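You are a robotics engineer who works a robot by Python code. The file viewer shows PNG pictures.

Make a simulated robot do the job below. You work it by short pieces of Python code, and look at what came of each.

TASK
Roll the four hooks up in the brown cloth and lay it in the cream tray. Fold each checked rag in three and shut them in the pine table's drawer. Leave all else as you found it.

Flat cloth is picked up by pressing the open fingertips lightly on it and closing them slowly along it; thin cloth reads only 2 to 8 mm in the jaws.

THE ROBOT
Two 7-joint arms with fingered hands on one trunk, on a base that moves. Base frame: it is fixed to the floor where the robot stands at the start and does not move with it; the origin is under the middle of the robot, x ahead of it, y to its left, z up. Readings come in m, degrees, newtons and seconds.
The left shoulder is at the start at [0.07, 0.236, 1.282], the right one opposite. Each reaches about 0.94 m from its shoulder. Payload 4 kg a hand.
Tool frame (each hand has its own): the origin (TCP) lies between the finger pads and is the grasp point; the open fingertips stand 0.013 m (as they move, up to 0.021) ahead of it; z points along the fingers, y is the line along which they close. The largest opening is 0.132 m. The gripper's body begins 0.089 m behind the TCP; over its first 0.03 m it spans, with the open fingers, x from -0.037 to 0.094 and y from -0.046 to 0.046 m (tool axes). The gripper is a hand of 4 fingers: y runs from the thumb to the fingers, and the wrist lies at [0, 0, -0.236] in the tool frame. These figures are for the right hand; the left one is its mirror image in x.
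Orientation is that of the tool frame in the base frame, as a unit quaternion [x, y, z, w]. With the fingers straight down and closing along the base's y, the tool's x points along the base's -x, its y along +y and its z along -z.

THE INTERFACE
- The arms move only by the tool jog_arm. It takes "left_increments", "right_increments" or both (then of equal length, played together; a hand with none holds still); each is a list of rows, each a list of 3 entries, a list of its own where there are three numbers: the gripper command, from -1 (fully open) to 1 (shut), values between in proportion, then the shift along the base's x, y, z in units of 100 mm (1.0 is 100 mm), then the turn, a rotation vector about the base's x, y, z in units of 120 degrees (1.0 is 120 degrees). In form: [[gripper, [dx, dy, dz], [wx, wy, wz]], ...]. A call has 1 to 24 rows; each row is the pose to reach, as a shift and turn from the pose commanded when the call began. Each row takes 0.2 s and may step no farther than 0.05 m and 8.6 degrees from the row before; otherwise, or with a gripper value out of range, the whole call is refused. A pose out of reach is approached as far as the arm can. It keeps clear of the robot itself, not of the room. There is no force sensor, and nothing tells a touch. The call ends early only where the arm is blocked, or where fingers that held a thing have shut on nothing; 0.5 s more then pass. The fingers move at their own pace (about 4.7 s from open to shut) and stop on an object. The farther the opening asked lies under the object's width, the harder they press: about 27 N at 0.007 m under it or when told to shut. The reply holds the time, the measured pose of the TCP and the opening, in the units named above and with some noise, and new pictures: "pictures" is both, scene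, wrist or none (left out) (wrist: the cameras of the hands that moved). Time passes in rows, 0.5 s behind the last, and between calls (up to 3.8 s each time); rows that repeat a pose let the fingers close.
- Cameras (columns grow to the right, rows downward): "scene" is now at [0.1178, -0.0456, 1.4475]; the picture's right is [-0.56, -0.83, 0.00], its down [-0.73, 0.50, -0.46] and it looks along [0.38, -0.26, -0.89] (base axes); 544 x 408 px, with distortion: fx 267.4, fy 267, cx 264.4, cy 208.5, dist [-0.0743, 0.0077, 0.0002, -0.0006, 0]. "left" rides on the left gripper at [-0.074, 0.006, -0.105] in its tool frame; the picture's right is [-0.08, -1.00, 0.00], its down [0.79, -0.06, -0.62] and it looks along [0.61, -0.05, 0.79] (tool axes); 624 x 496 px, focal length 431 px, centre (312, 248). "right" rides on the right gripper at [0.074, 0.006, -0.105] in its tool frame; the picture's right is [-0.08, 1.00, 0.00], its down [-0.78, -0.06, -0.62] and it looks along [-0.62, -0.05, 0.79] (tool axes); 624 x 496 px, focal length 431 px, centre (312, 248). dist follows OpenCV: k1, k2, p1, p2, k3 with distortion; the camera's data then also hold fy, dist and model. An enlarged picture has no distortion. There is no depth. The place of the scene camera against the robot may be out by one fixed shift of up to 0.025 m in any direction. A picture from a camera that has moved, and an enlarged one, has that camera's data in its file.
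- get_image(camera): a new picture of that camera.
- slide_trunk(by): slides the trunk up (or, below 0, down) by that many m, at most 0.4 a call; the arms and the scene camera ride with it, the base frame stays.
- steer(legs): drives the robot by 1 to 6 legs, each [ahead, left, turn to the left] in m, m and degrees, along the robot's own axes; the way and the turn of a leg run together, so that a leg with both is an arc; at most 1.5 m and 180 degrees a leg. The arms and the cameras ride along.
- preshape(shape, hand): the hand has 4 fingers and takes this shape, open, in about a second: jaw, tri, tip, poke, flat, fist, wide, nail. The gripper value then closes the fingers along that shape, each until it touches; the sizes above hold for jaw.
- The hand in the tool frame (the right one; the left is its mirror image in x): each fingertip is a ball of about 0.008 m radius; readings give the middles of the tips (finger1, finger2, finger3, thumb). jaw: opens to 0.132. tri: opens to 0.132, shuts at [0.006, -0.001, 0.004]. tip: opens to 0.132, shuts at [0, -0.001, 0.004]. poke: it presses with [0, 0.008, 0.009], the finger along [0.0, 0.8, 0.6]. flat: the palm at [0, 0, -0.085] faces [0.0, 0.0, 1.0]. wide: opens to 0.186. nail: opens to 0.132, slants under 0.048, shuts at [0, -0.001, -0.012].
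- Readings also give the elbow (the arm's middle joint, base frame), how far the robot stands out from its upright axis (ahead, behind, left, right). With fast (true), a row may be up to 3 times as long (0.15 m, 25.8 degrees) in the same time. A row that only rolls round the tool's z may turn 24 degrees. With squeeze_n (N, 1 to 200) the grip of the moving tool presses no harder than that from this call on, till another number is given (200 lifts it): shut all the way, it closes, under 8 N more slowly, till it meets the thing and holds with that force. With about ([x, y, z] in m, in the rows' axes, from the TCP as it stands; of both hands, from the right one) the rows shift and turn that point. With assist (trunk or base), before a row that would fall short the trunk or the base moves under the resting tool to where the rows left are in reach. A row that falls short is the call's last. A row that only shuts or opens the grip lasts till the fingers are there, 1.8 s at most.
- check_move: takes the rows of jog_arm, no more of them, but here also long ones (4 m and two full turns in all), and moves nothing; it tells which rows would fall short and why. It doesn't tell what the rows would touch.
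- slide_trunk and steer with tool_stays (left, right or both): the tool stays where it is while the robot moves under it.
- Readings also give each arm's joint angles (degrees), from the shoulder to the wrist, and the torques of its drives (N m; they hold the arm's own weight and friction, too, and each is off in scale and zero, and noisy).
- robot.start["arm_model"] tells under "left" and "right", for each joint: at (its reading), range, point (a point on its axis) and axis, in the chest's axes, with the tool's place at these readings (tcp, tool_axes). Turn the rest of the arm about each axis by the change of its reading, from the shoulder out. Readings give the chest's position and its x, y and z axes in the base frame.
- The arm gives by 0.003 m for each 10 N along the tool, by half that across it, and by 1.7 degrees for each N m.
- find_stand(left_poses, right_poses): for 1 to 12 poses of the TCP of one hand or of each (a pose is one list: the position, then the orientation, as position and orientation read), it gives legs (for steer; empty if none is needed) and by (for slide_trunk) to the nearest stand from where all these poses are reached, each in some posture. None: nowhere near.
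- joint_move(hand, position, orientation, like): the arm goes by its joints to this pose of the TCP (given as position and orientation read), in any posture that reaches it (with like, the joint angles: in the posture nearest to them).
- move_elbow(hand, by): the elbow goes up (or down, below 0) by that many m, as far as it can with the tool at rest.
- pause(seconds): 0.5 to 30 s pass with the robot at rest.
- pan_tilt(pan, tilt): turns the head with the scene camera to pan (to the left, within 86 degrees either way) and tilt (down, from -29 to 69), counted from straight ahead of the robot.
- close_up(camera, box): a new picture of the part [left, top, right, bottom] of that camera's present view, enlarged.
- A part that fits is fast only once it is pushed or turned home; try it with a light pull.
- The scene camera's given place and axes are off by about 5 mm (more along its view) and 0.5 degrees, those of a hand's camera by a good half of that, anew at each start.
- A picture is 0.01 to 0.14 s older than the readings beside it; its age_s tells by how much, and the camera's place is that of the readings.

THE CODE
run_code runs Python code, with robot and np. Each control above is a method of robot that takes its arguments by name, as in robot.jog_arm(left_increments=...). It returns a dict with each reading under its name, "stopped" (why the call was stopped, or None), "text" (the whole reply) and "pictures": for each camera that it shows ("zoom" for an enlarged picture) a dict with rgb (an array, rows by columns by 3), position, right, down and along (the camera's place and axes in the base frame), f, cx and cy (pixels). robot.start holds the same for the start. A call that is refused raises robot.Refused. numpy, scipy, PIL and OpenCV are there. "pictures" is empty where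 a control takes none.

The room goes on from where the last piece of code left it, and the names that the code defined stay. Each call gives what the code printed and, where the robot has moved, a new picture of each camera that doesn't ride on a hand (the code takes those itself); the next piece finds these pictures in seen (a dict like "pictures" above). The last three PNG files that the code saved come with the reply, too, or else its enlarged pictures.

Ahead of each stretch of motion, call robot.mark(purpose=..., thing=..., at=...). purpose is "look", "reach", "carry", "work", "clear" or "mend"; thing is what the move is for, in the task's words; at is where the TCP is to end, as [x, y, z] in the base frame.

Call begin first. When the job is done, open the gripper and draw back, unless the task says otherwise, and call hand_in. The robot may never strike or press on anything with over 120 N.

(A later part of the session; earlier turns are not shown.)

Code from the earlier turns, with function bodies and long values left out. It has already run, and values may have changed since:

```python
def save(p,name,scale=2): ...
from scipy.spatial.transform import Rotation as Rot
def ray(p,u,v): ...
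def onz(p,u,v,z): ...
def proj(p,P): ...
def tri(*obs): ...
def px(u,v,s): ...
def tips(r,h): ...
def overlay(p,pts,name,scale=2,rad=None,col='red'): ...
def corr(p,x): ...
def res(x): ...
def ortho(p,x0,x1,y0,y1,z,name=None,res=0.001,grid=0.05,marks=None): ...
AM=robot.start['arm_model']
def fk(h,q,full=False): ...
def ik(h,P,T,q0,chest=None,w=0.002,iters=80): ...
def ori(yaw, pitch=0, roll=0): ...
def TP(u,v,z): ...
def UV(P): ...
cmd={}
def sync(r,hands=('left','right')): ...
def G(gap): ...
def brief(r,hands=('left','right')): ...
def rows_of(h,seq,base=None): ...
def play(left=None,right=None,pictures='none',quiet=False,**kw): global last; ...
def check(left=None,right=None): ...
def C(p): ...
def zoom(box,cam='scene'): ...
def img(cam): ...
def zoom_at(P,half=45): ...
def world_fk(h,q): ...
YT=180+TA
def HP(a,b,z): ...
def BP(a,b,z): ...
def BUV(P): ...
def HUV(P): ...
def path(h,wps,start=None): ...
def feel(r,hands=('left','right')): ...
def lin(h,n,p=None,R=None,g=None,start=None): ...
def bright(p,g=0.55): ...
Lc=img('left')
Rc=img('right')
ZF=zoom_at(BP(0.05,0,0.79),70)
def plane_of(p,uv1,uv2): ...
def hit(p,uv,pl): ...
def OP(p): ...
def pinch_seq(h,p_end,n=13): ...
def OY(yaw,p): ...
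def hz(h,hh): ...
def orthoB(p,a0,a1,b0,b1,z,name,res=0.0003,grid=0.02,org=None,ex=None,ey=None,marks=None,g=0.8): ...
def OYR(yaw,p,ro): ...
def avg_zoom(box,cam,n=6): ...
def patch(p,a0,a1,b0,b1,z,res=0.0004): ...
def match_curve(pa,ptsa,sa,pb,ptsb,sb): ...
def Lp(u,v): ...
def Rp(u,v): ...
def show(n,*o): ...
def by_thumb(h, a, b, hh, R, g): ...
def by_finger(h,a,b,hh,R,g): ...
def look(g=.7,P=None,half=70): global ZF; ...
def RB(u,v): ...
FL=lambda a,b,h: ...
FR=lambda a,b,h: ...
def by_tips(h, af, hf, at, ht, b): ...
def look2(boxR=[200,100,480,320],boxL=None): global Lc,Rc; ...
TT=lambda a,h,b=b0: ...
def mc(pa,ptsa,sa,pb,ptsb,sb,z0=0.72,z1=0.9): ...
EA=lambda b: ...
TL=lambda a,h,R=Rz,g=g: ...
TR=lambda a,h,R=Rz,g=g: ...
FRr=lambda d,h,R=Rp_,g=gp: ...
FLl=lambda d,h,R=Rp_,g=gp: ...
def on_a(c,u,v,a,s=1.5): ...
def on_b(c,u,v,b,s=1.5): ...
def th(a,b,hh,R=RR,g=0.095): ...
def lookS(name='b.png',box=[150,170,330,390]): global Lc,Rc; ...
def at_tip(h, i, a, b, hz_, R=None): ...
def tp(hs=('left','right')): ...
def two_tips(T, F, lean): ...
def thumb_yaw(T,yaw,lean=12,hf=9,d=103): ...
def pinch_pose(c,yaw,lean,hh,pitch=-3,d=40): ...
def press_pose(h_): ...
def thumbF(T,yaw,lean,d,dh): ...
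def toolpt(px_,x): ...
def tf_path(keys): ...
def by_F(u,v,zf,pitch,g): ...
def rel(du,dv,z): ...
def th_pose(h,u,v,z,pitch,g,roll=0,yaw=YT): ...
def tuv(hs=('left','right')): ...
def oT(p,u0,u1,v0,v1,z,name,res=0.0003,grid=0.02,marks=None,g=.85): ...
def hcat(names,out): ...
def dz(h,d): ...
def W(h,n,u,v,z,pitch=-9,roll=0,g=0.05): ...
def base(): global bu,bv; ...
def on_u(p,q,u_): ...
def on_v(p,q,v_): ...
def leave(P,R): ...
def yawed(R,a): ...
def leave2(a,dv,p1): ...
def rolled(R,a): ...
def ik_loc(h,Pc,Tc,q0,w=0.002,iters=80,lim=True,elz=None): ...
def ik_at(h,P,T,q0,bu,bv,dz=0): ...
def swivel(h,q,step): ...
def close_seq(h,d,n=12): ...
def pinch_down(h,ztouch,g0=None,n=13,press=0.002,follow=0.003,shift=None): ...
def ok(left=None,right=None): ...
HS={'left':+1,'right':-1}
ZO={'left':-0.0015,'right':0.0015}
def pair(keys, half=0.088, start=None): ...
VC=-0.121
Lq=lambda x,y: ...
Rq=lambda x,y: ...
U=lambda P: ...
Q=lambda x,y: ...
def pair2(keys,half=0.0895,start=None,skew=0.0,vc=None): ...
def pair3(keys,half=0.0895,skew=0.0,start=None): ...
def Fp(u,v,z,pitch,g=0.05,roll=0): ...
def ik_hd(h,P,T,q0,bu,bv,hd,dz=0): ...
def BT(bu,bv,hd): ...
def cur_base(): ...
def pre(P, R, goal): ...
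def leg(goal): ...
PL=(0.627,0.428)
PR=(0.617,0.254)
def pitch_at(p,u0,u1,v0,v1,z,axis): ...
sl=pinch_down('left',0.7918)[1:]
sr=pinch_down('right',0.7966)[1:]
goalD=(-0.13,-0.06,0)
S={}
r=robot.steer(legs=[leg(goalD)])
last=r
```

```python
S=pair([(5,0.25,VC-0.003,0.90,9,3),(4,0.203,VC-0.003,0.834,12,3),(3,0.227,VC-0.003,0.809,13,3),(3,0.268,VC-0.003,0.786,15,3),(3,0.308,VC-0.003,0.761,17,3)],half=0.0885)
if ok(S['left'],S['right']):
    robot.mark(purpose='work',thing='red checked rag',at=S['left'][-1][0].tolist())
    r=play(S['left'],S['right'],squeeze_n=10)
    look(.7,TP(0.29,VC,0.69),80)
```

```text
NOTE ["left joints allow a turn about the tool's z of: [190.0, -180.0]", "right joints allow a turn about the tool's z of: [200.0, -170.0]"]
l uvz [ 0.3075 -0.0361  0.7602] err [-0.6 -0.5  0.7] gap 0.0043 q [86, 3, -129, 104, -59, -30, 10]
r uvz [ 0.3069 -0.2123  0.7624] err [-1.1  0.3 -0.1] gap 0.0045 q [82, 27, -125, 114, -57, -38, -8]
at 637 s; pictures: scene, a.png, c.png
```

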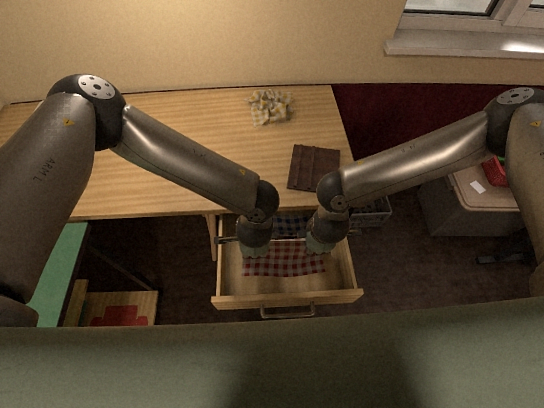

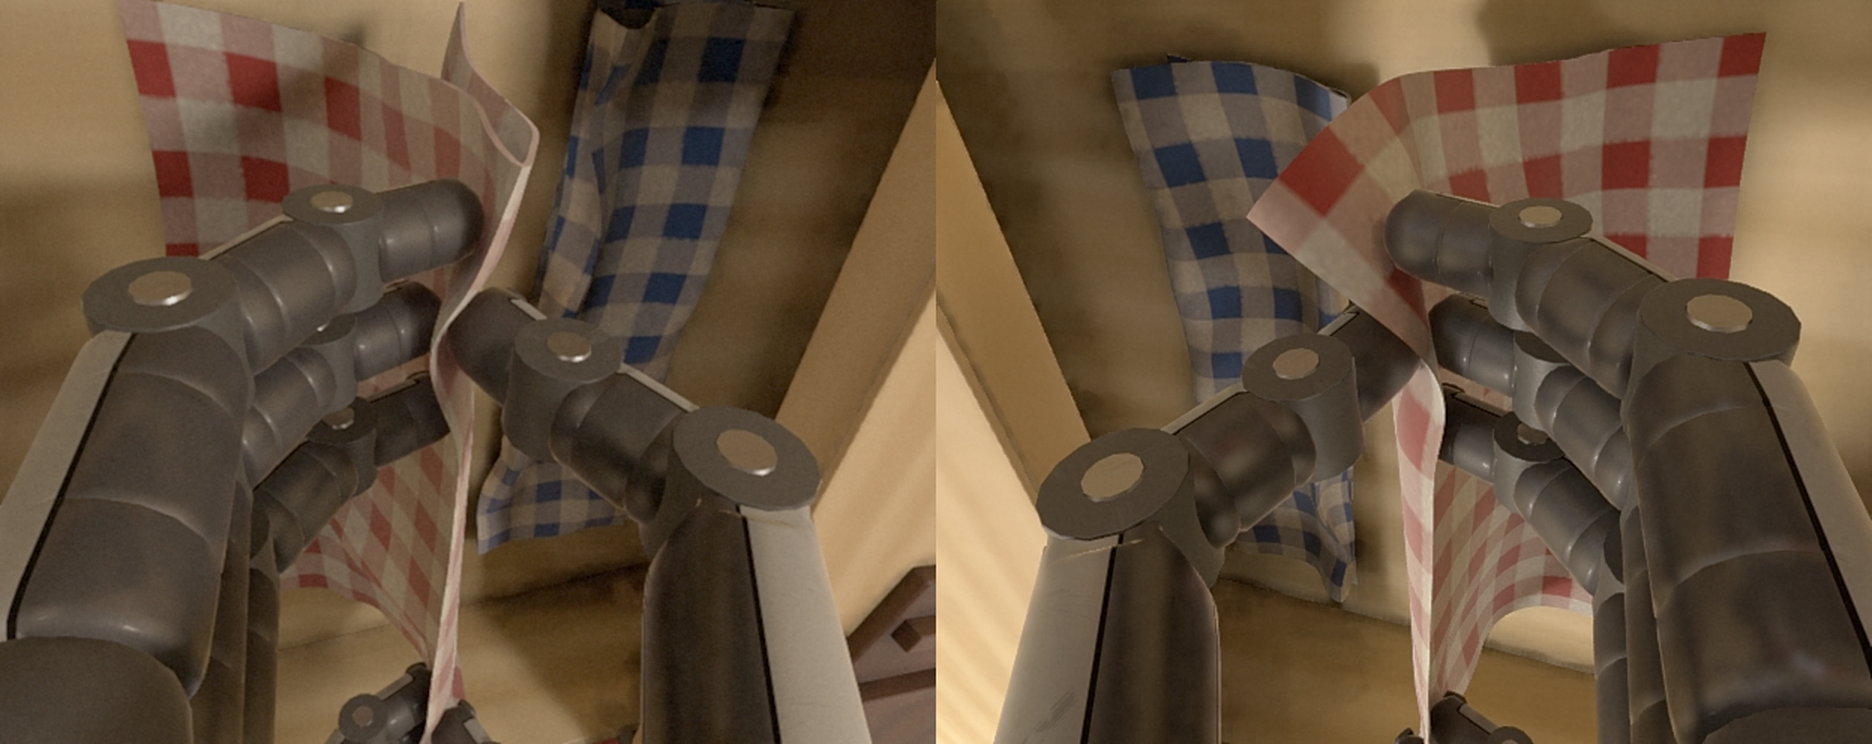

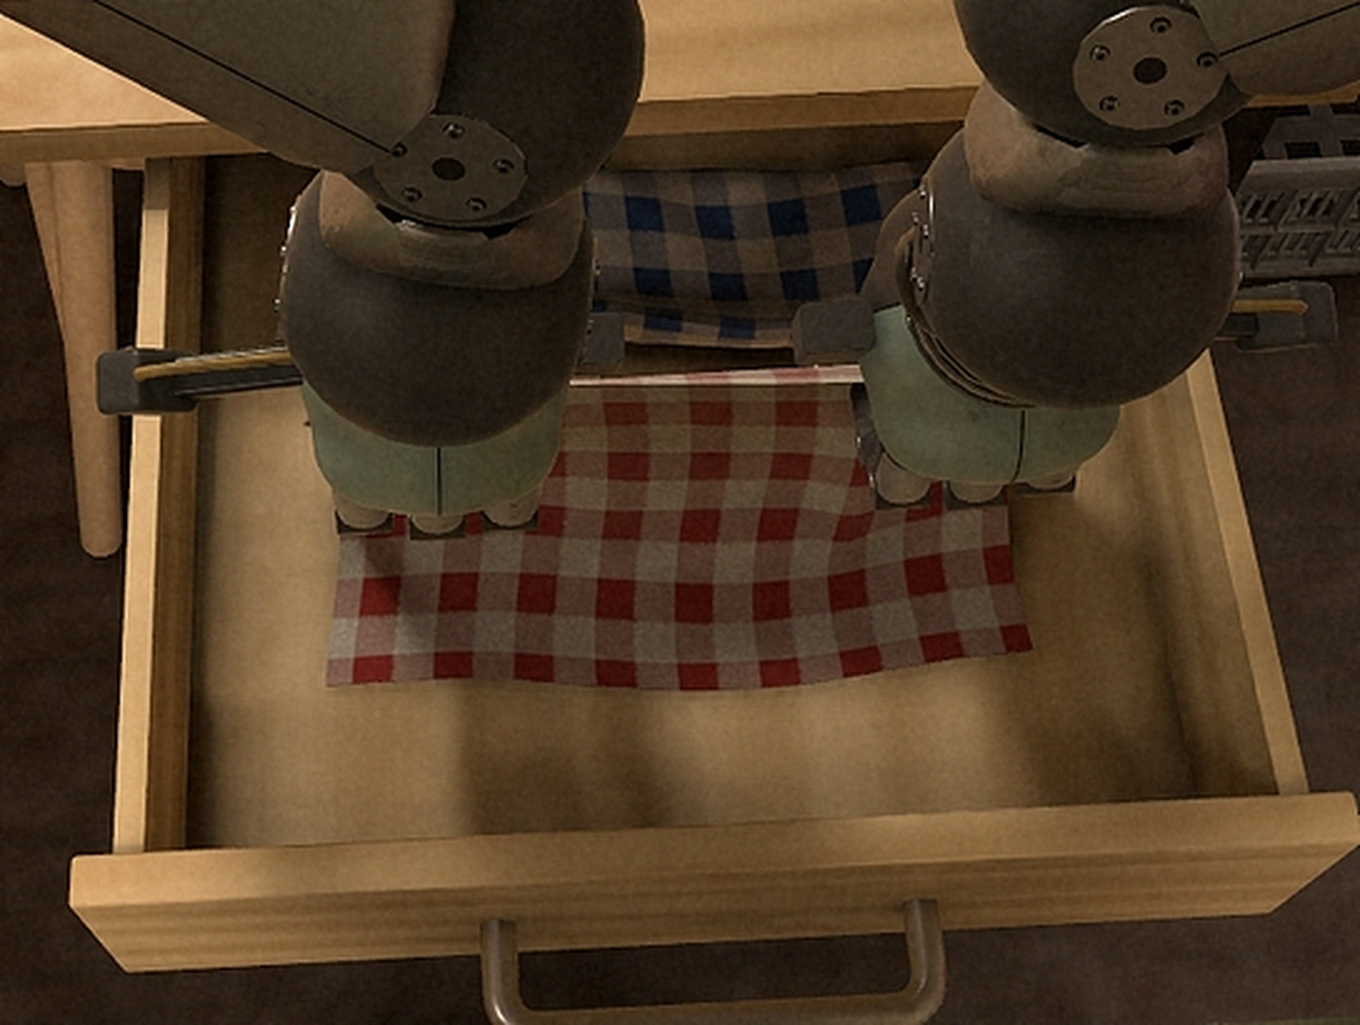

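```python
for x,y in[(327,686),(520,681),(700,690),(880,672),(1032,651)]: print(U(onz(ZF,*Q(x,y),0.654)))
print('L',U(onz(Lc,*Lq(130,41),0.652)),U(onz(Lc,*Lq(165,255),0.652)),'flap corner?',Lq(461,3))
print('R',U(onz(Rc,*Rq(1765,33),0.657)),U(onz(Rc,*Rq(1730,280),0.657)))
print('blue near L',U(onz(Lc,*Lq(535,290),0.655)),U(onz(Lc,*Lq(478,520),0.66)),' R',U(onz(Rc,*Rq(1350,100),0.665)),U(onz(Rc,*Rq(1355,480),0.665)))
```

```text
[242.0, 9.0, 654.0]
[240.0, -62.0, 654.0]
[233.0, -128.0, 654.0]
[236.0, -194.0, 654.0]
[241.0, -251.0, 654.0]
L [244.0, -0.0, 652.0] [240.0, -63.0, 652.0] flap corner? (307.3333333333333, 2.0)
R [238.0, -251.0, 657.0] [231.0, -179.0, 657.0]
blue near L [372.0, -87.0, 655.0] [356.0, -213.0, 660.0]  R [353.0, -234.0, 665.0] [370.0, -64.0, 665.0]
at 637 s; pictures: none, as the robot has not moved
```

```python
S=pair([(2,0.329,VC-0.003,0.746,18,3),(2,0.344,VC-0.003,0.733,19,3)],half=0.0885)
if ok(S['left'],S['right']):
    r=play(S['left'],S['right'],squeeze_n=10)
    look(.7,TP(0.29,VC,0.69),80)
```

```text
NOTE ["left joints allow a turn about the tool's z of: [180.0, -360.0]", "right joints allow a turn about the tool's z of: [360.0, -170.0]"]
l uvz [ 0.344  -0.0354  0.732 ] err [0.  0.1 0.5] gap 0.0043 q [81, 5, -128, 96, -56, -32, 1]
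r uvz [ 0.3429 -0.2114  0.7347] err [-1.   1.3  0.2] gap 0.0045 q [80, 26, -126, 105, -50, -38, -16]
at 639 s; pictures: scene, a.png, c.png
```

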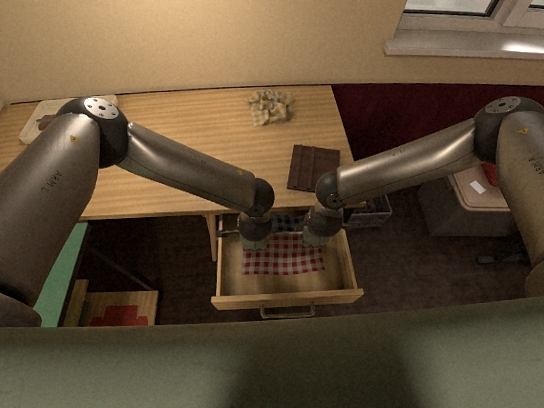

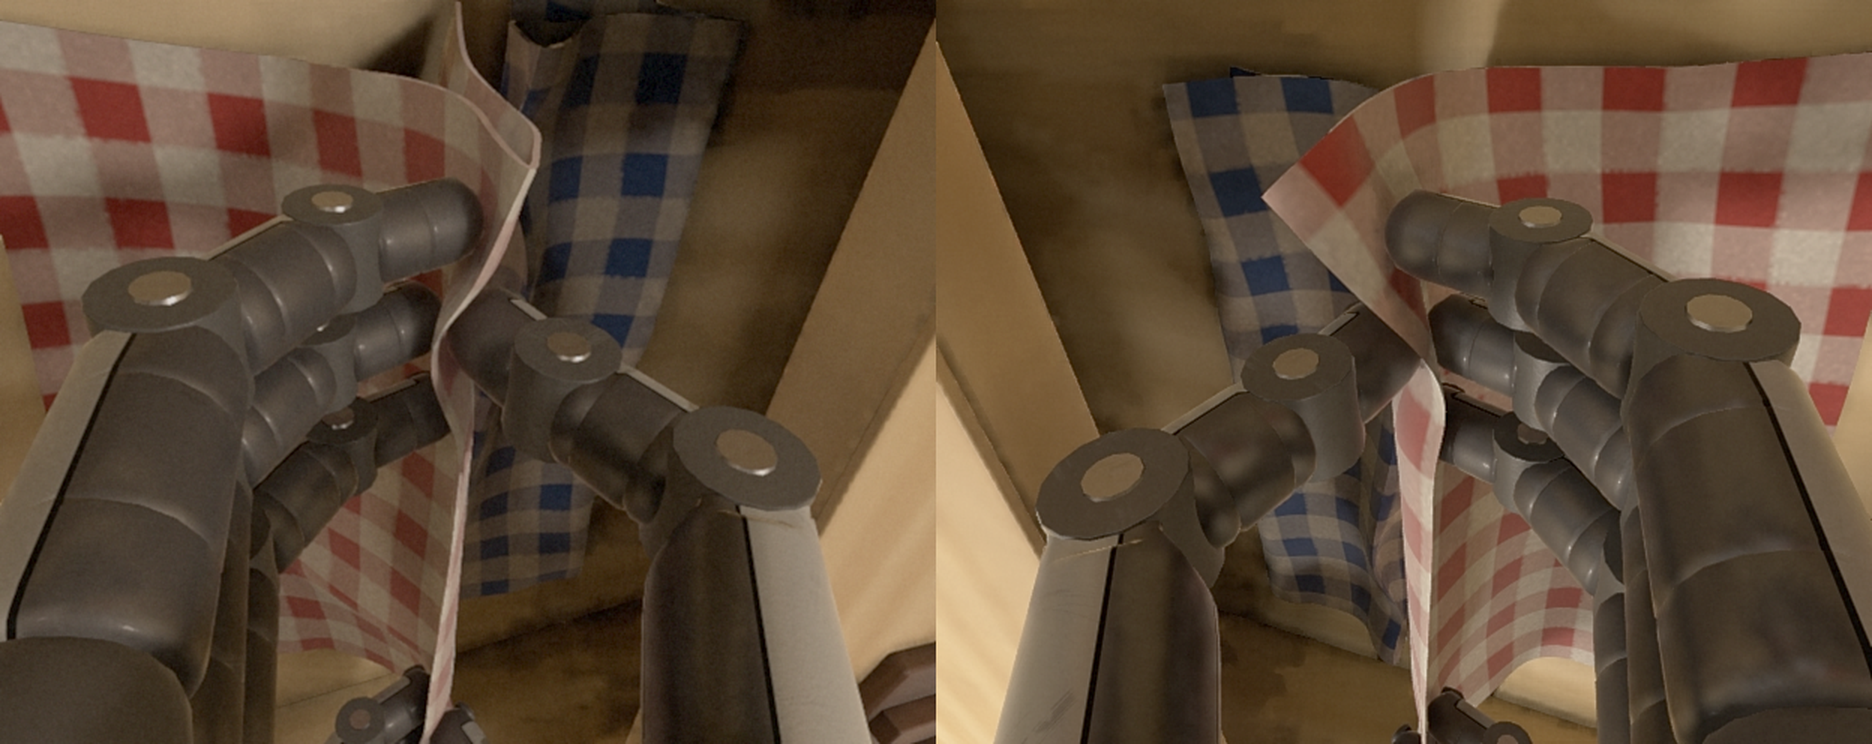

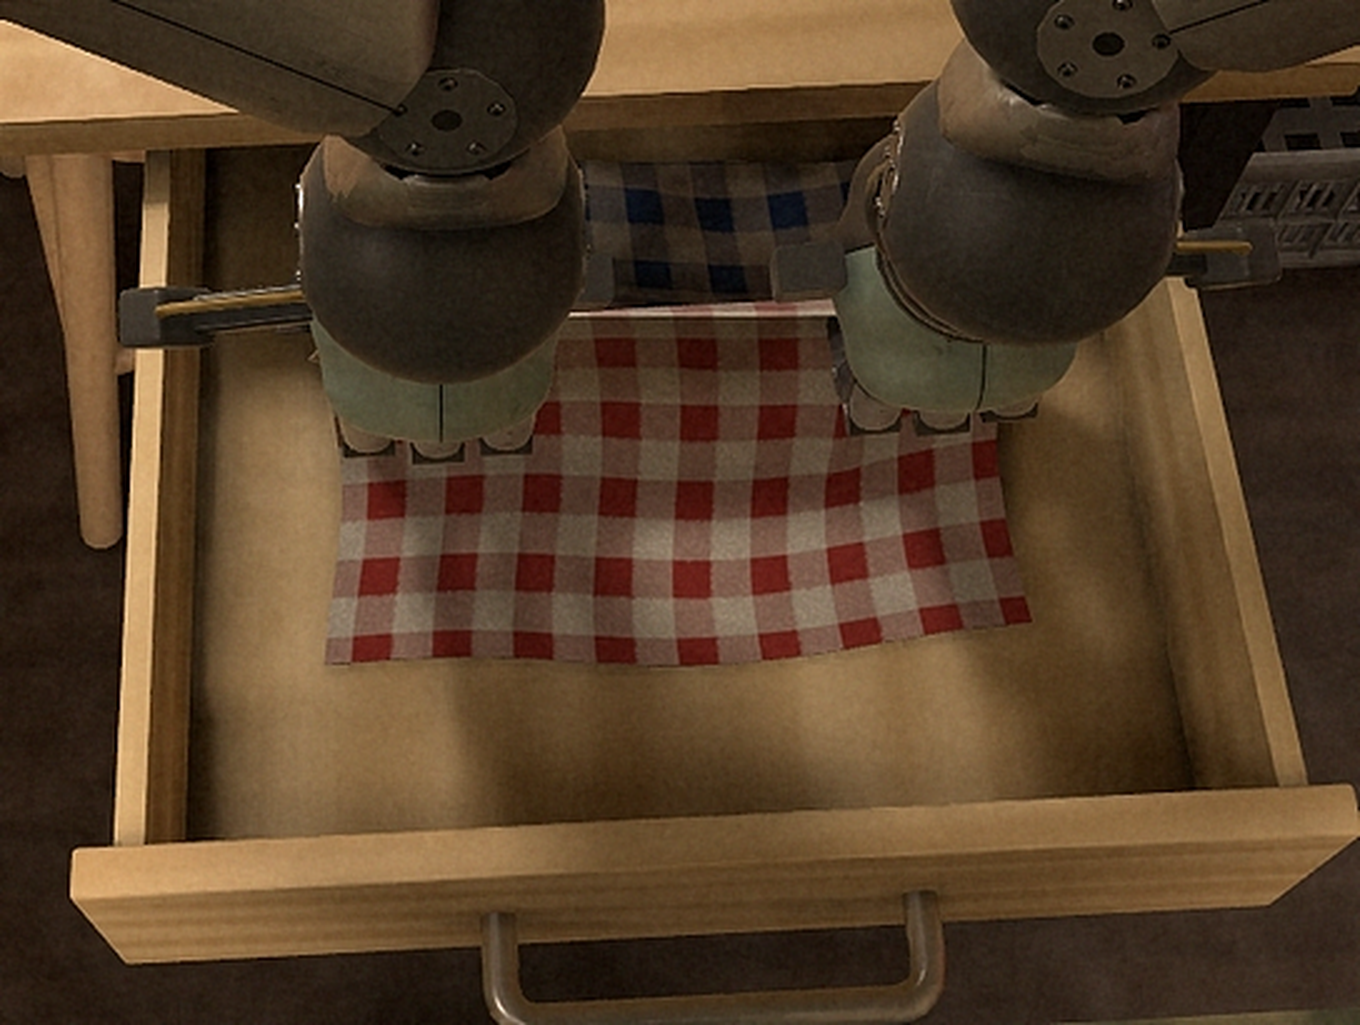

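```python
for x,y in[(326,663),(520,659),(700,665),(880,644),(1031,621)]: print(U(onz(ZF,*Q(x,y),0.654)))
print('L',U(onz(Lc,*Lq(2,240),0.652)),U(onz(Lc,*Lq(45,405),0.652)),' R',U(onz(Rc,*Rq(1835,425),0.657)))
Rl=Rot.from_quat(last['left_orientation']).as_matrix();Pl=np.array(last['left_position'])
for x,y in[(330,202),(158,288),(0,560)]:
    o,d=ray(Lc,*Lq(x,y));o=Rl.T@(o-Pl);d=Rl.T@d;print(np.round((o+d*(-0.034-o[0])/d[0])*1000))
print('front wall top inner',U(onz(ZF,*Q(400,835),0.748)),U(onz(ZF,*Q(1100,797),0.748)))
```

```text
[248.0, 10.0, 654.0]
[245.0, -62.0, 654.0]
[239.0, -128.0, 654.0]
[243.0, -195.0, 654.0]
[249.0, -253.0, 654.0]
L [248.0, -40.0, 652.0] [243.0, -93.0, 652.0]  R [237.0, -149.0, 657.0]
[-34.  23. -14.]
[-34.  38. -41.]
[-34.  35. -78.]
front wall top inner [163.0, -21.0, 748.0] [162.0, -242.0, 748.0]
at 639 s; pictures: none, as the robot has not moved
```

```python
S=pair([(2,0.323,VC-0.003,0.7285,20,3),(2,0.300,VC-0.003,0.719,22,3),(2,0.279,VC-0.003,0.702,24,3),(2,0.267,VC-0.003,0.685,25,3),(2,0.263,VC-0.003,0.6738,25,3)],half=0.0885)
if ok(S['left'],S['right']):
    robot.mark(purpose='work',thing='red checked rag',at=S['left'][-1][0].tolist())
    r=play(S['left'],S['right'],squeeze_n=10);tuv()
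    look(.7,TP(0.29,VC,0.67),70)
```

```text
NOTE ["left joints allow a turn about the tool's z of: [190.0, -360.0]", "right joints allow a turn about the tool's z of: [360.0, -170.0]"]
l uvz [ 0.2624 -0.036   0.6725] err [-0.7 -0.4  0.2] gap 0.0043 q [66, 3, -129, 96, -58, -53, 5]
r uvz [ 0.2614 -0.2123  0.6757] err [-1.6  0.4  0.4] gap 0.0045 q [64, 29, -126, 108, -38, -60, -26]
left [[258.9, -12.3, -115.1], [254.0, -35.4, -120.3], [258.5, -58.6, -117.7], [268.4, -35.7, -109.9]]
right [[258.3, -235.7, -110.4], [254.4, -212.9, -116.3], [257.6, -190.2, -114.3], [268.0, -212.4, -106.1]]
at 642 s; pictures: scene, a.png, c.png
```

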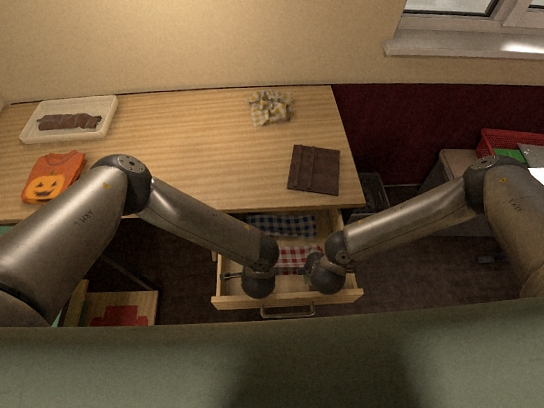

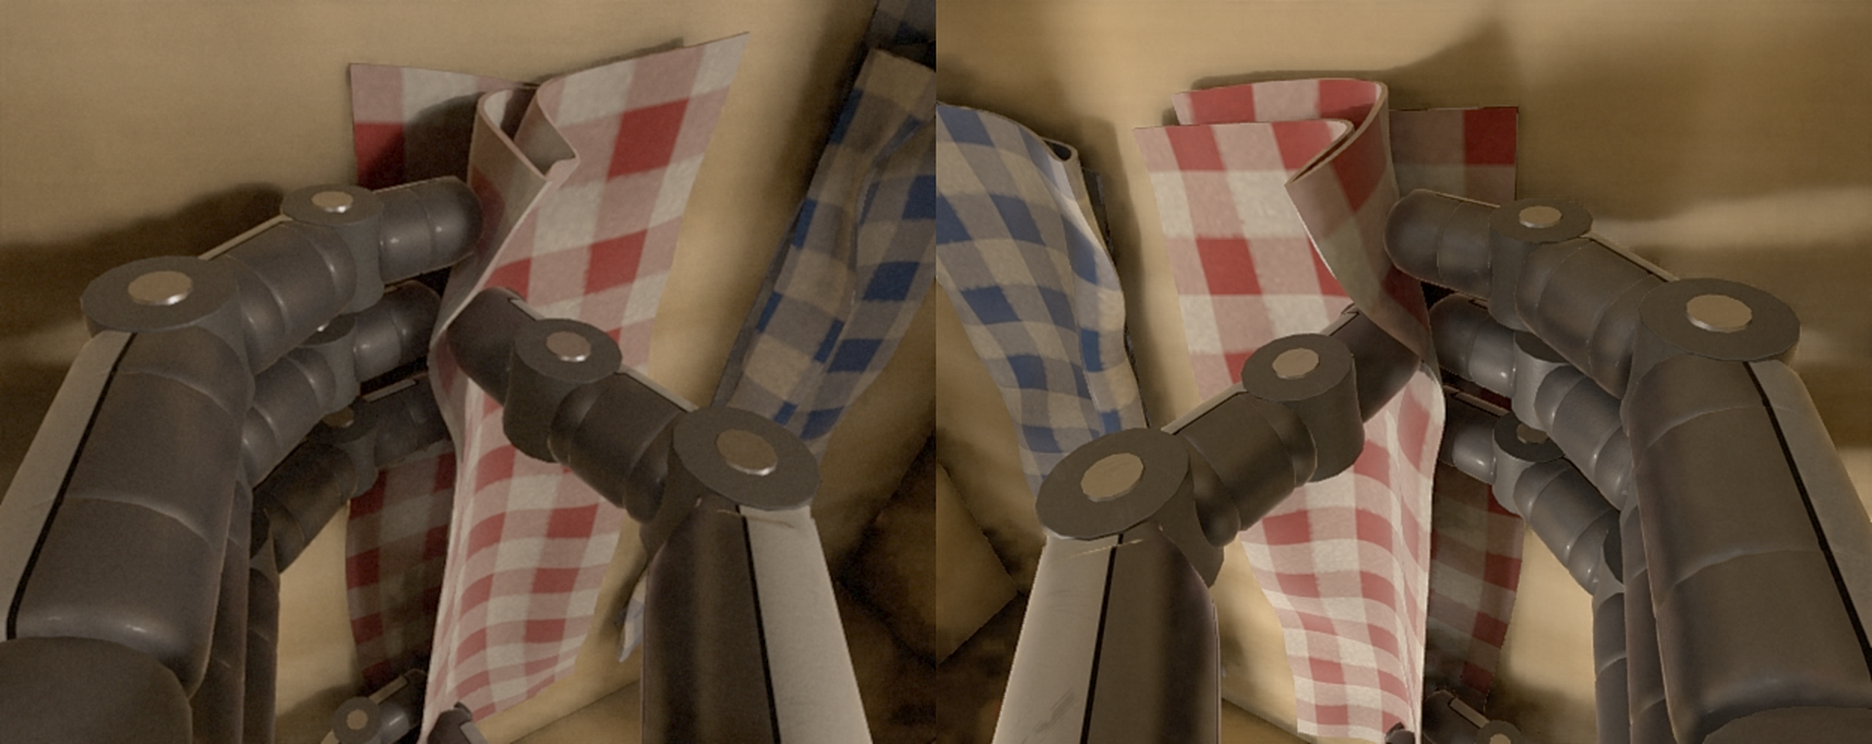

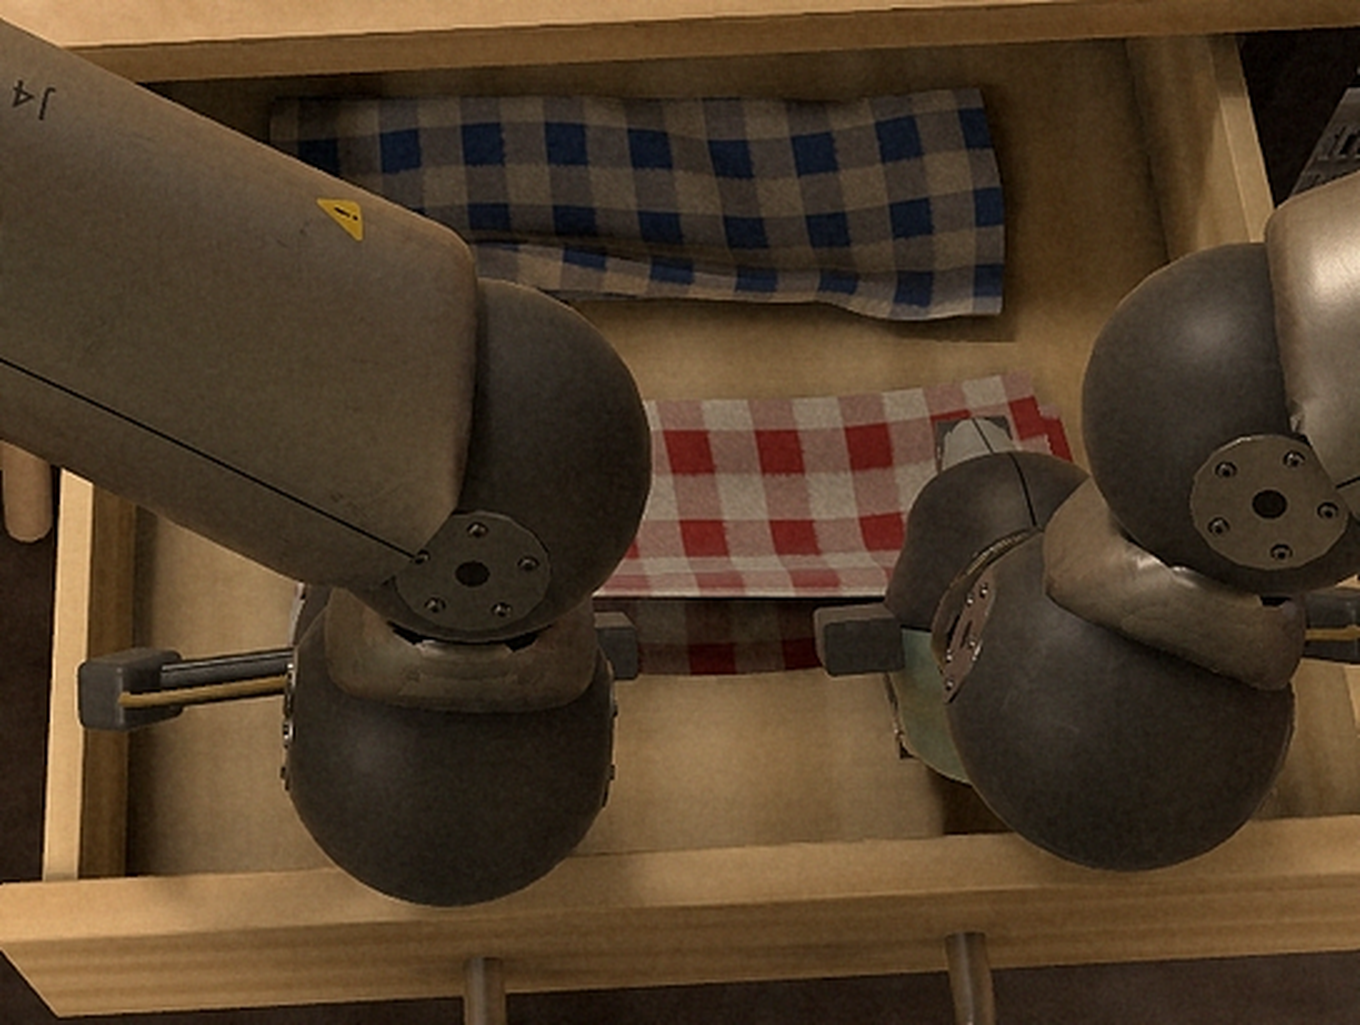

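```python
S={}
for h in('left','right'):
    S[h]=path(h,[(n,TP(u,VC-0.003+HS[h]*hf,z+ZO[h]),ori(YT,p,HS[h]*ln),g) for n,u,hf,z,p,ln,g in[(3,0.258,0.0885,0.6745,22,3,0.016),(3,0.246,0.092,0.6735,15,2,0.022),(3,0.236,0.098,0.672,8,1,0.022)]])
if ok(S['left'],S['right']):
    robot.mark(purpose='work',thing='red checked rag',at=S['left'][-1][0].tolist())
    r=play(S['left'],S['right']);tuv()
    look(.7,TP(0.29,VC,0.67),70)
```

```text
NOTE ["left joints allow a turn about the tool's z of: [180.0, -360.0]", "right joints allow a turn about the tool's z of: [360.0, -160.0]"]
l uvz [ 0.2353 -0.0239  0.6699] err [-0.5  2.2 -0.6] gap 0.0232 q [68, 10, -125, 98, -54, -35, -4]
r uvz [ 0.2355 -0.2204  0.6731] err [-0.3  1.7 -0.4] gap 0.0225 q [64, 33, -119, 106, -50, -40, -24]
left [[217.5, -1.2, -120.0], [217.0, -23.3, -120.6], [217.2, -46.7, -120.9], [256.9, -23.1, -113.5]]
right [[216.5, -243.4, -117.2], [216.6, -221.4, -117.9], [217.6, -197.2, -118.1], [256.6, -220.7, -110.0]]
at 645 s; pictures: scene, a.png, c.png
```

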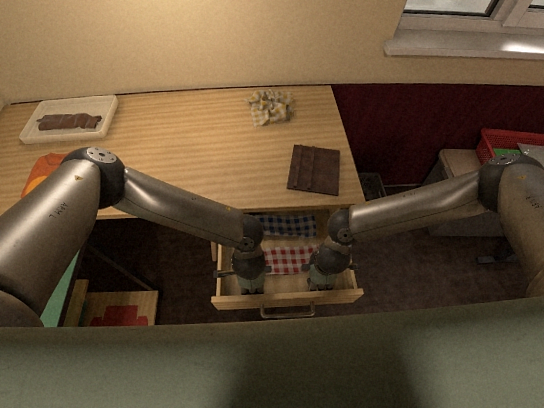

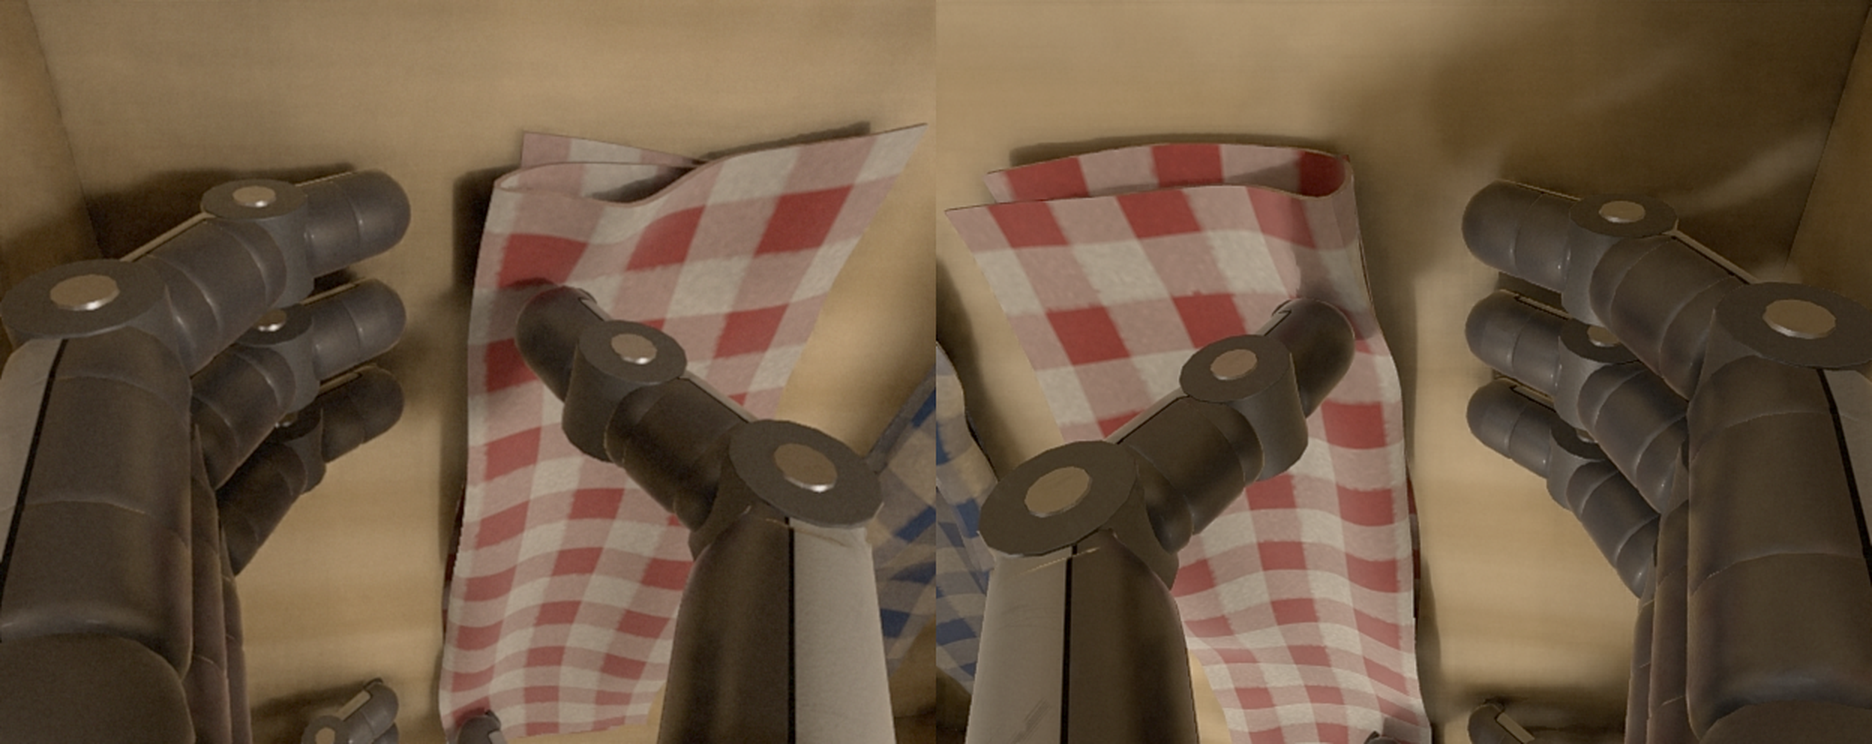

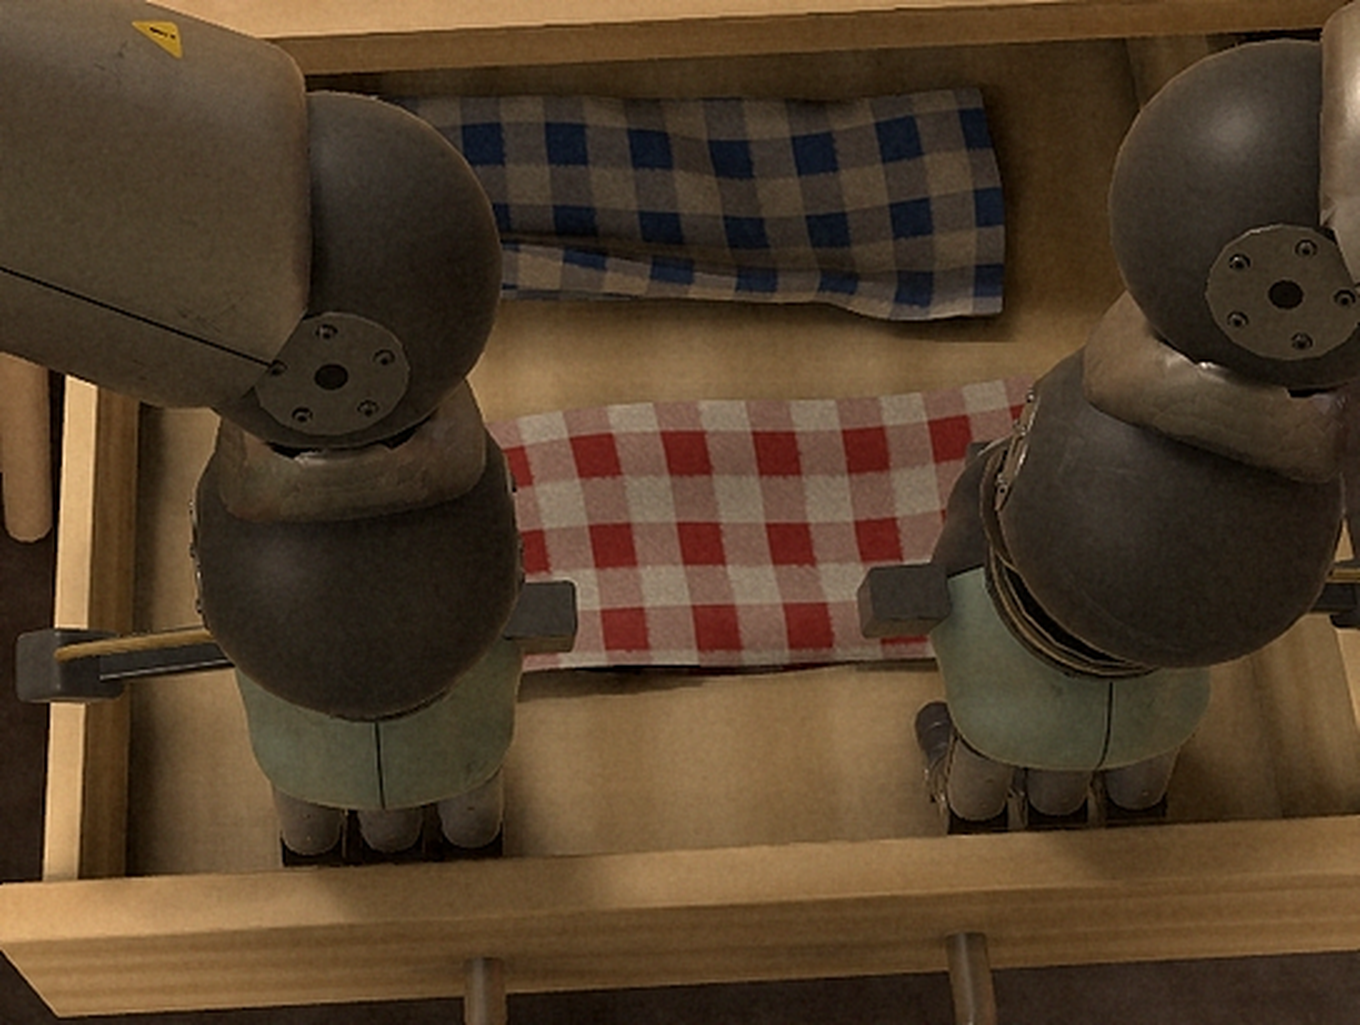

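```python
ZY=C(zoom_at(TP(0.87,-0.125,0.79),34));save(bright(ZY,.9),'a.png',2.5)
oT(ZY,0.72,1.02,-0.28,0.02,0.787,'b.png',res=0.0003)
```

```text
at 645 s; pictures: a.png, b.png
```

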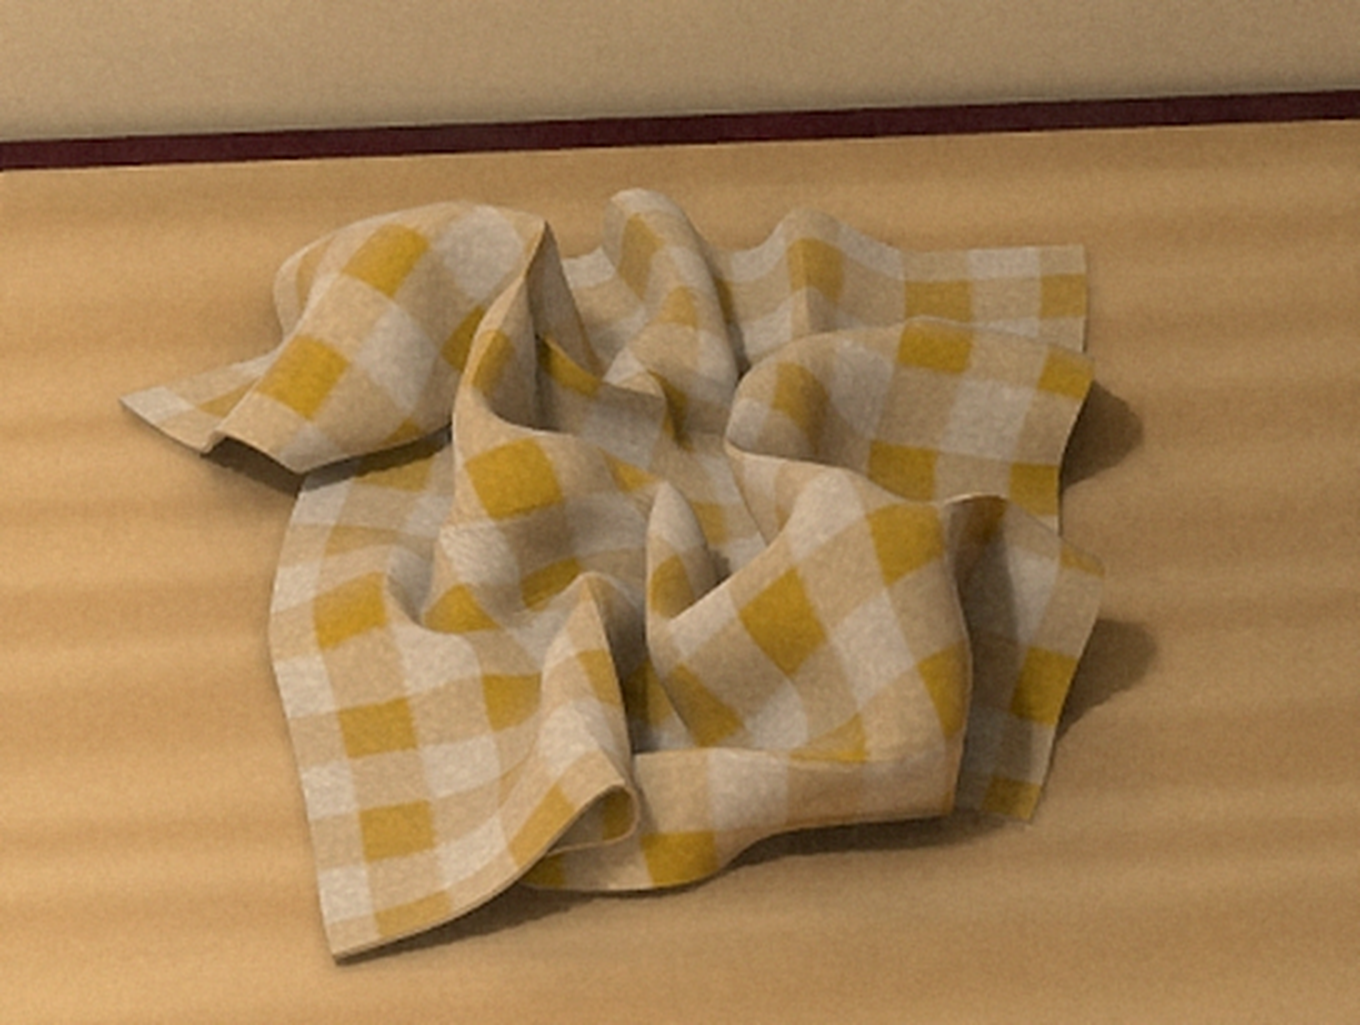

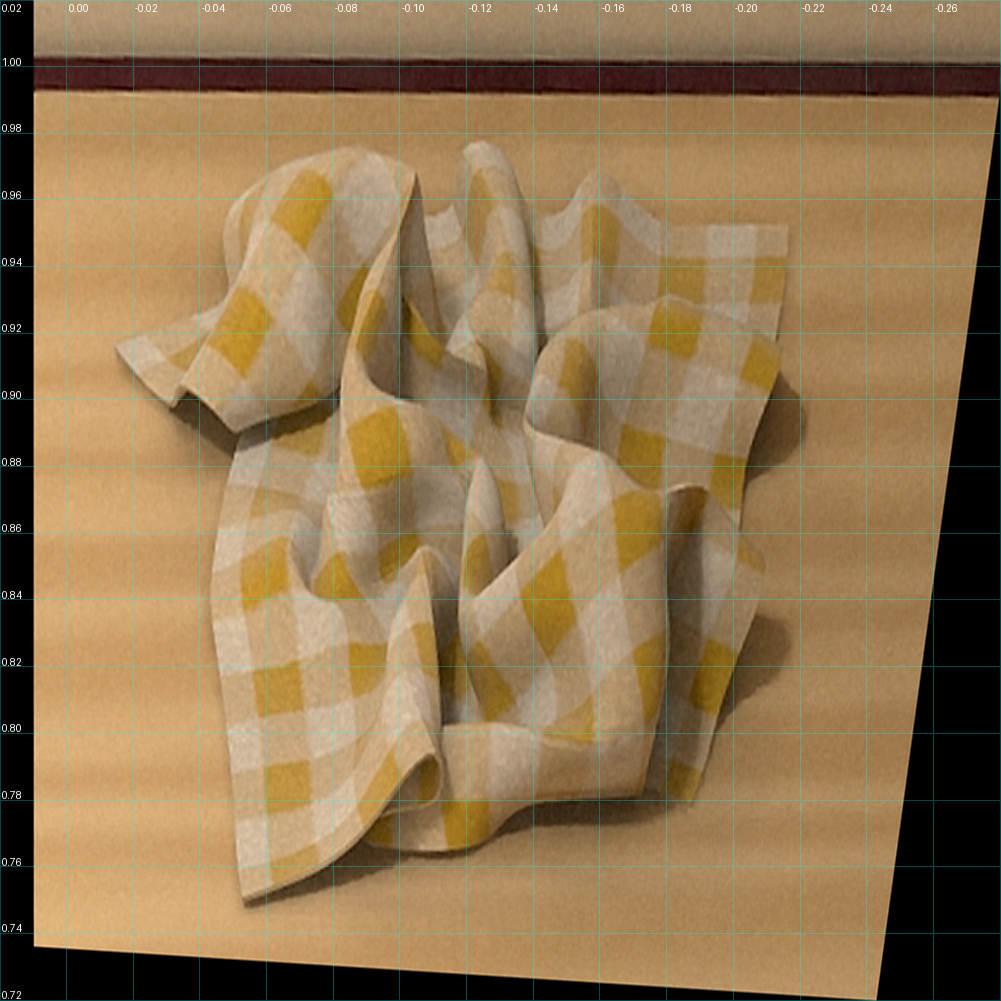

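```python
zr=C(zoom_at(TP(0.56,-0.24,0.79),50));oT(zr,0.40,0.72,-0.40,-0.10,0.795,'a.png',res=0.0004)
qL=[84,20,-113,66,-65,5,-56];qR=[84,0,-114,64,-66,5,-10]
for b in[(0.13,-0.064,0),(0.13,-0.10,0),(0.13,-0.125,0)]:
    print(b)
    for h,u,v,pt,rl in[('left',0.761,-0.065,-8,0),('right',0.787,-0.183,-8,0),('right',0.787,-0.183,-8,8),('left',0.48,0.145,-9,0),('right',0.48,-0.09,-9,0)]:
        P,R,g=th_pose(h,u,v,0.788,pt,0.05,rl)
        print('  ',h,u,v,ik_hd(h,P,R,qL if h=='left' else qR,*b))
```

```text
(0.13, -0.064, 0)
   left 0.761 -0.065 ([81.0, -15.0, -131.0, 30.0, -66.0, 34.0, -37.0], np.float64(0.0), np.float64(0.0), [0.39, 0.12, 1.21])
   right 0.787 -0.183 ([84.0, 0.0, -131.0, 41.0, -62.0, 32.0, -42.0], np.float64(0.0), np.float64(0.0), [0.41, -0.21, 1.23])
   right 0.787 -0.183 ([85.0, 7.0, -127.0, 47.0, -56.0, 32.0, -43.0], np.float64(0.0), np.float64(0.0), [0.41, -0.25, 1.23])
   left 0.48 0.145 ([81.0, 45.0, -117.0, 123.0, -67.0, -14.0, -15.0], np.float64(0.0), np.float64(0.0), [0.33, 0.46, 1.23])
   right 0.48 -0.09 ([81.0, 13.0, -115.0, 111.0, -66.0, -8.0, 7.0], np.float64(0.0), np.float64(0.0), [0.41, -0.28, 1.22])
(0.13, -0.1, 0)
   left 0.761 -0.065 ([80.0, -7.0, -118.0, 35.0, -72.0, 21.0, -44.0], np.float64(0.0), np.float64(0.0), [0.4, 0.17, 1.21])
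   right 0.787 -0.183 ([85.0, -5.0, -137.0, 39.0, -58.0, 37.0, -36.0], np.float64(0.0), np.float64(0.0), [0.41, -0.18, 1.23])
   right 0.787 -0.183 ([84.0, 3.0, -126.0, 43.0, -58.0, 32.0, -42.0], np.float64(0.0), np.float64(0.0), [0.41, -0.22, 1.23])
   left 0.48 0.145 ([82.0, 51.0, -119.0, 123.0, -66.0, -14.0, -21.0], np.float64(0.0), np.float64(0.0), [0.3, 0.49, 1.23])
   right 0.48 -0.09 ([80.0, 7.0, -114.0, 107.0, -67.0, -7.0, 8.0], np.float64(0.0), np.float64(0.0), [0.41, -0.25, 1.21])
(0.13, -0.125, 0)
   left 0.761 -0.065 ([80.0, -2.0, -114.0, 40.0, -73.0, 17.0, -45.0], np.float64(0.0), np.float64(0.0), [0.41, 0.2, 1.21])
   right 0.787 -0.183 ([84.0, -9.0, -141.0, 36.0, -55.0, 41.0, -32.0], np.float64(0.0), np.float64(0.0), [0.4, -0.16, 1.23])
   right 0.787 -0.183 ([82.0, -1.0, -124.0, 37.0, -61.0, 32.0, -44.0], np.float64(0.0), np.float64(0.0), [0.41, -0.2, 1.22])
   left 0.48 0.145 ([83.0, 55.0, -119.0, 123.0, -66.0, -14.0, -26.0], np.float64(0.0), np.float64(0.0), [0.28, 0.51, 1.24])
   right 0.48 -0.09 ([80.0, 3.0, -113.0, 103.0, -68.0, -6.0, 9.0], np.float64(0.0), np.float64(0.0), [0.41, -0.22, 1.21])
at 645 s; pictures: a.png
```

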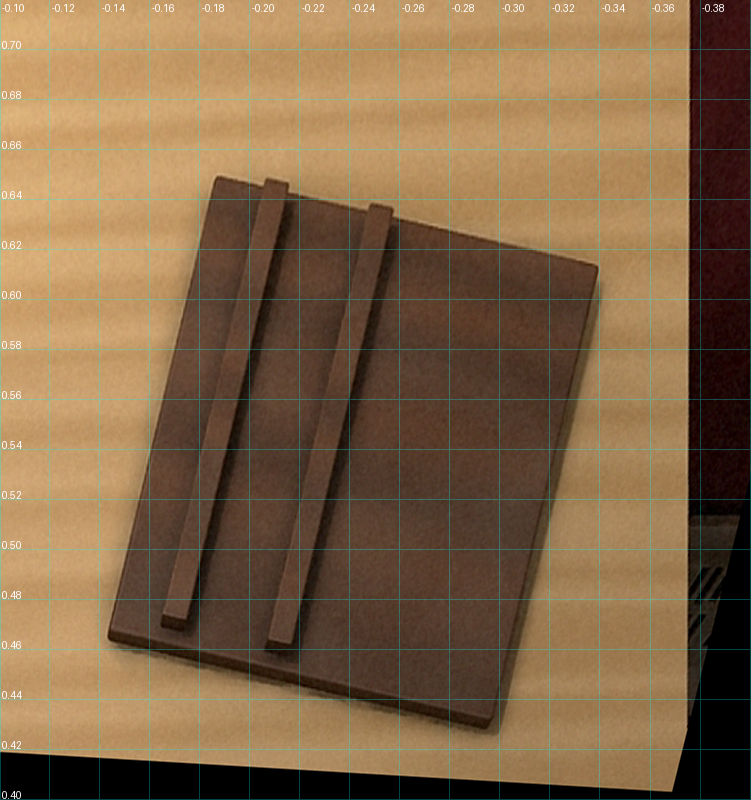

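```python
goalY=(0.12,-0.095,0)
for h,u,v,pt,rl in[('left',0.761,-0.065,-8.5,-5),('right',0.787,-0.183,-8.5,8),('left',0.73,0.08,-9,-2),('right',0.73,-0.135,-9,4),('left',0.48,0.145,-9,0),('right',0.48,-0.09,-9,0)]:
    P,R,g=th_pose(h,u,v,0.788,pt,0.05,rl)
    print('  ',h,u,v,ik_hd(h,P,R,qL if h=='left' else qR,*goalY))
for h,v in(('left',0.115),('right',-0.06)): print(h,ik_hd(h,TP(0.64,v,0.79),ori(YT,-4.5),qL if h=='left' else qR,*goalY))
print(AM['left']['range'])
S={}
for h,u,v,rl in(('left',0.745,-0.05,-5),('right',0.765,-0.19,8)):
    P,R,g=th_pose(h,u,v,0.86,-5,0.05,rl);P,R=pre(P,R,goalY);print(h,U(P))
    u0,v0,z0=UV(cmd[h][0])
    S[h]=path(h,[(2,TP(u0+0.003,v0,z0+0.025),ori(YT,8,HS[h]),0.026),(3,TP(u0+0.03,v0,0.775),ori(YT,7),0.04),(3,TP(u0+0.095,v0+HS[h]*-0.002,0.85),ori(YT,3,rl*.4),0.05),(6,P,R,0.05)])
print(ok(S['left'],S['right']));print(leg(goalY))
```

```text
left 0.761 -0.065 ([79.0, -7.0, -118.0, 32.0, -69.0, 26.0, -46.0], np.float64(0.0), np.float64(0.0), [0.4, 0.17, 1.21])
   right 0.787 -0.183 ([82.0, -0.0, -130.0, 36.0, -58.0, 38.0, -44.0], np.float64(0.0), np.float64(0.0), [0.41, -0.21, 1.22])
   left 0.73 0.08 ([81.0, 19.0, -110.0, 61.0, -71.0, 12.0, -47.0], np.float64(0.0), np.float64(0.0), [0.4, 0.32, 1.22])
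   right 0.73 -0.135 ([84.0, 2.0, -121.0, 54.0, -63.0, 23.0, -34.0], np.float64(0.0), np.float64(0.0), [0.41, -0.22, 1.23])
   left 0.48 0.145 ([82.0, 50.0, -118.0, 121.0, -66.0, -13.0, -21.0], np.float64(0.0), np.float64(0.0), [0.31, 0.48, 1.23])
   right 0.48 -0.09 ([81.0, 8.0, -114.0, 106.0, -67.0, -6.0, 7.0], np.float64(0.0), np.float64(0.0), [0.41, -0.25, 1.22])
left ([82.0, 32.0, -111.0, 85.0, -67.0, -1.0, -37.0], np.float64(0.0), np.float64(0.0), [0.37, 0.4, 1.23])
right ([83.0, -4.0, -116.0, 64.0, -65.0, 9.0, -20.0], np.float64(0.0), np.float64(0.0), [0.41, -0.18, 1.23])
[[-66.0, 170.0], [-23.0, 147.0], [-147.0, 147.0], [2.0, 144.0], [-84.0, 84.0], [-115.0, 115.0], [-172.0, 172.0]]
left [463.0, -21.0, 867.0]
right [483.0, -163.0, 867.0]
True
[0.24788782787176813, -0.03077606254358919, 0.3000000000000007]
at 645 s; pictures: scene
```

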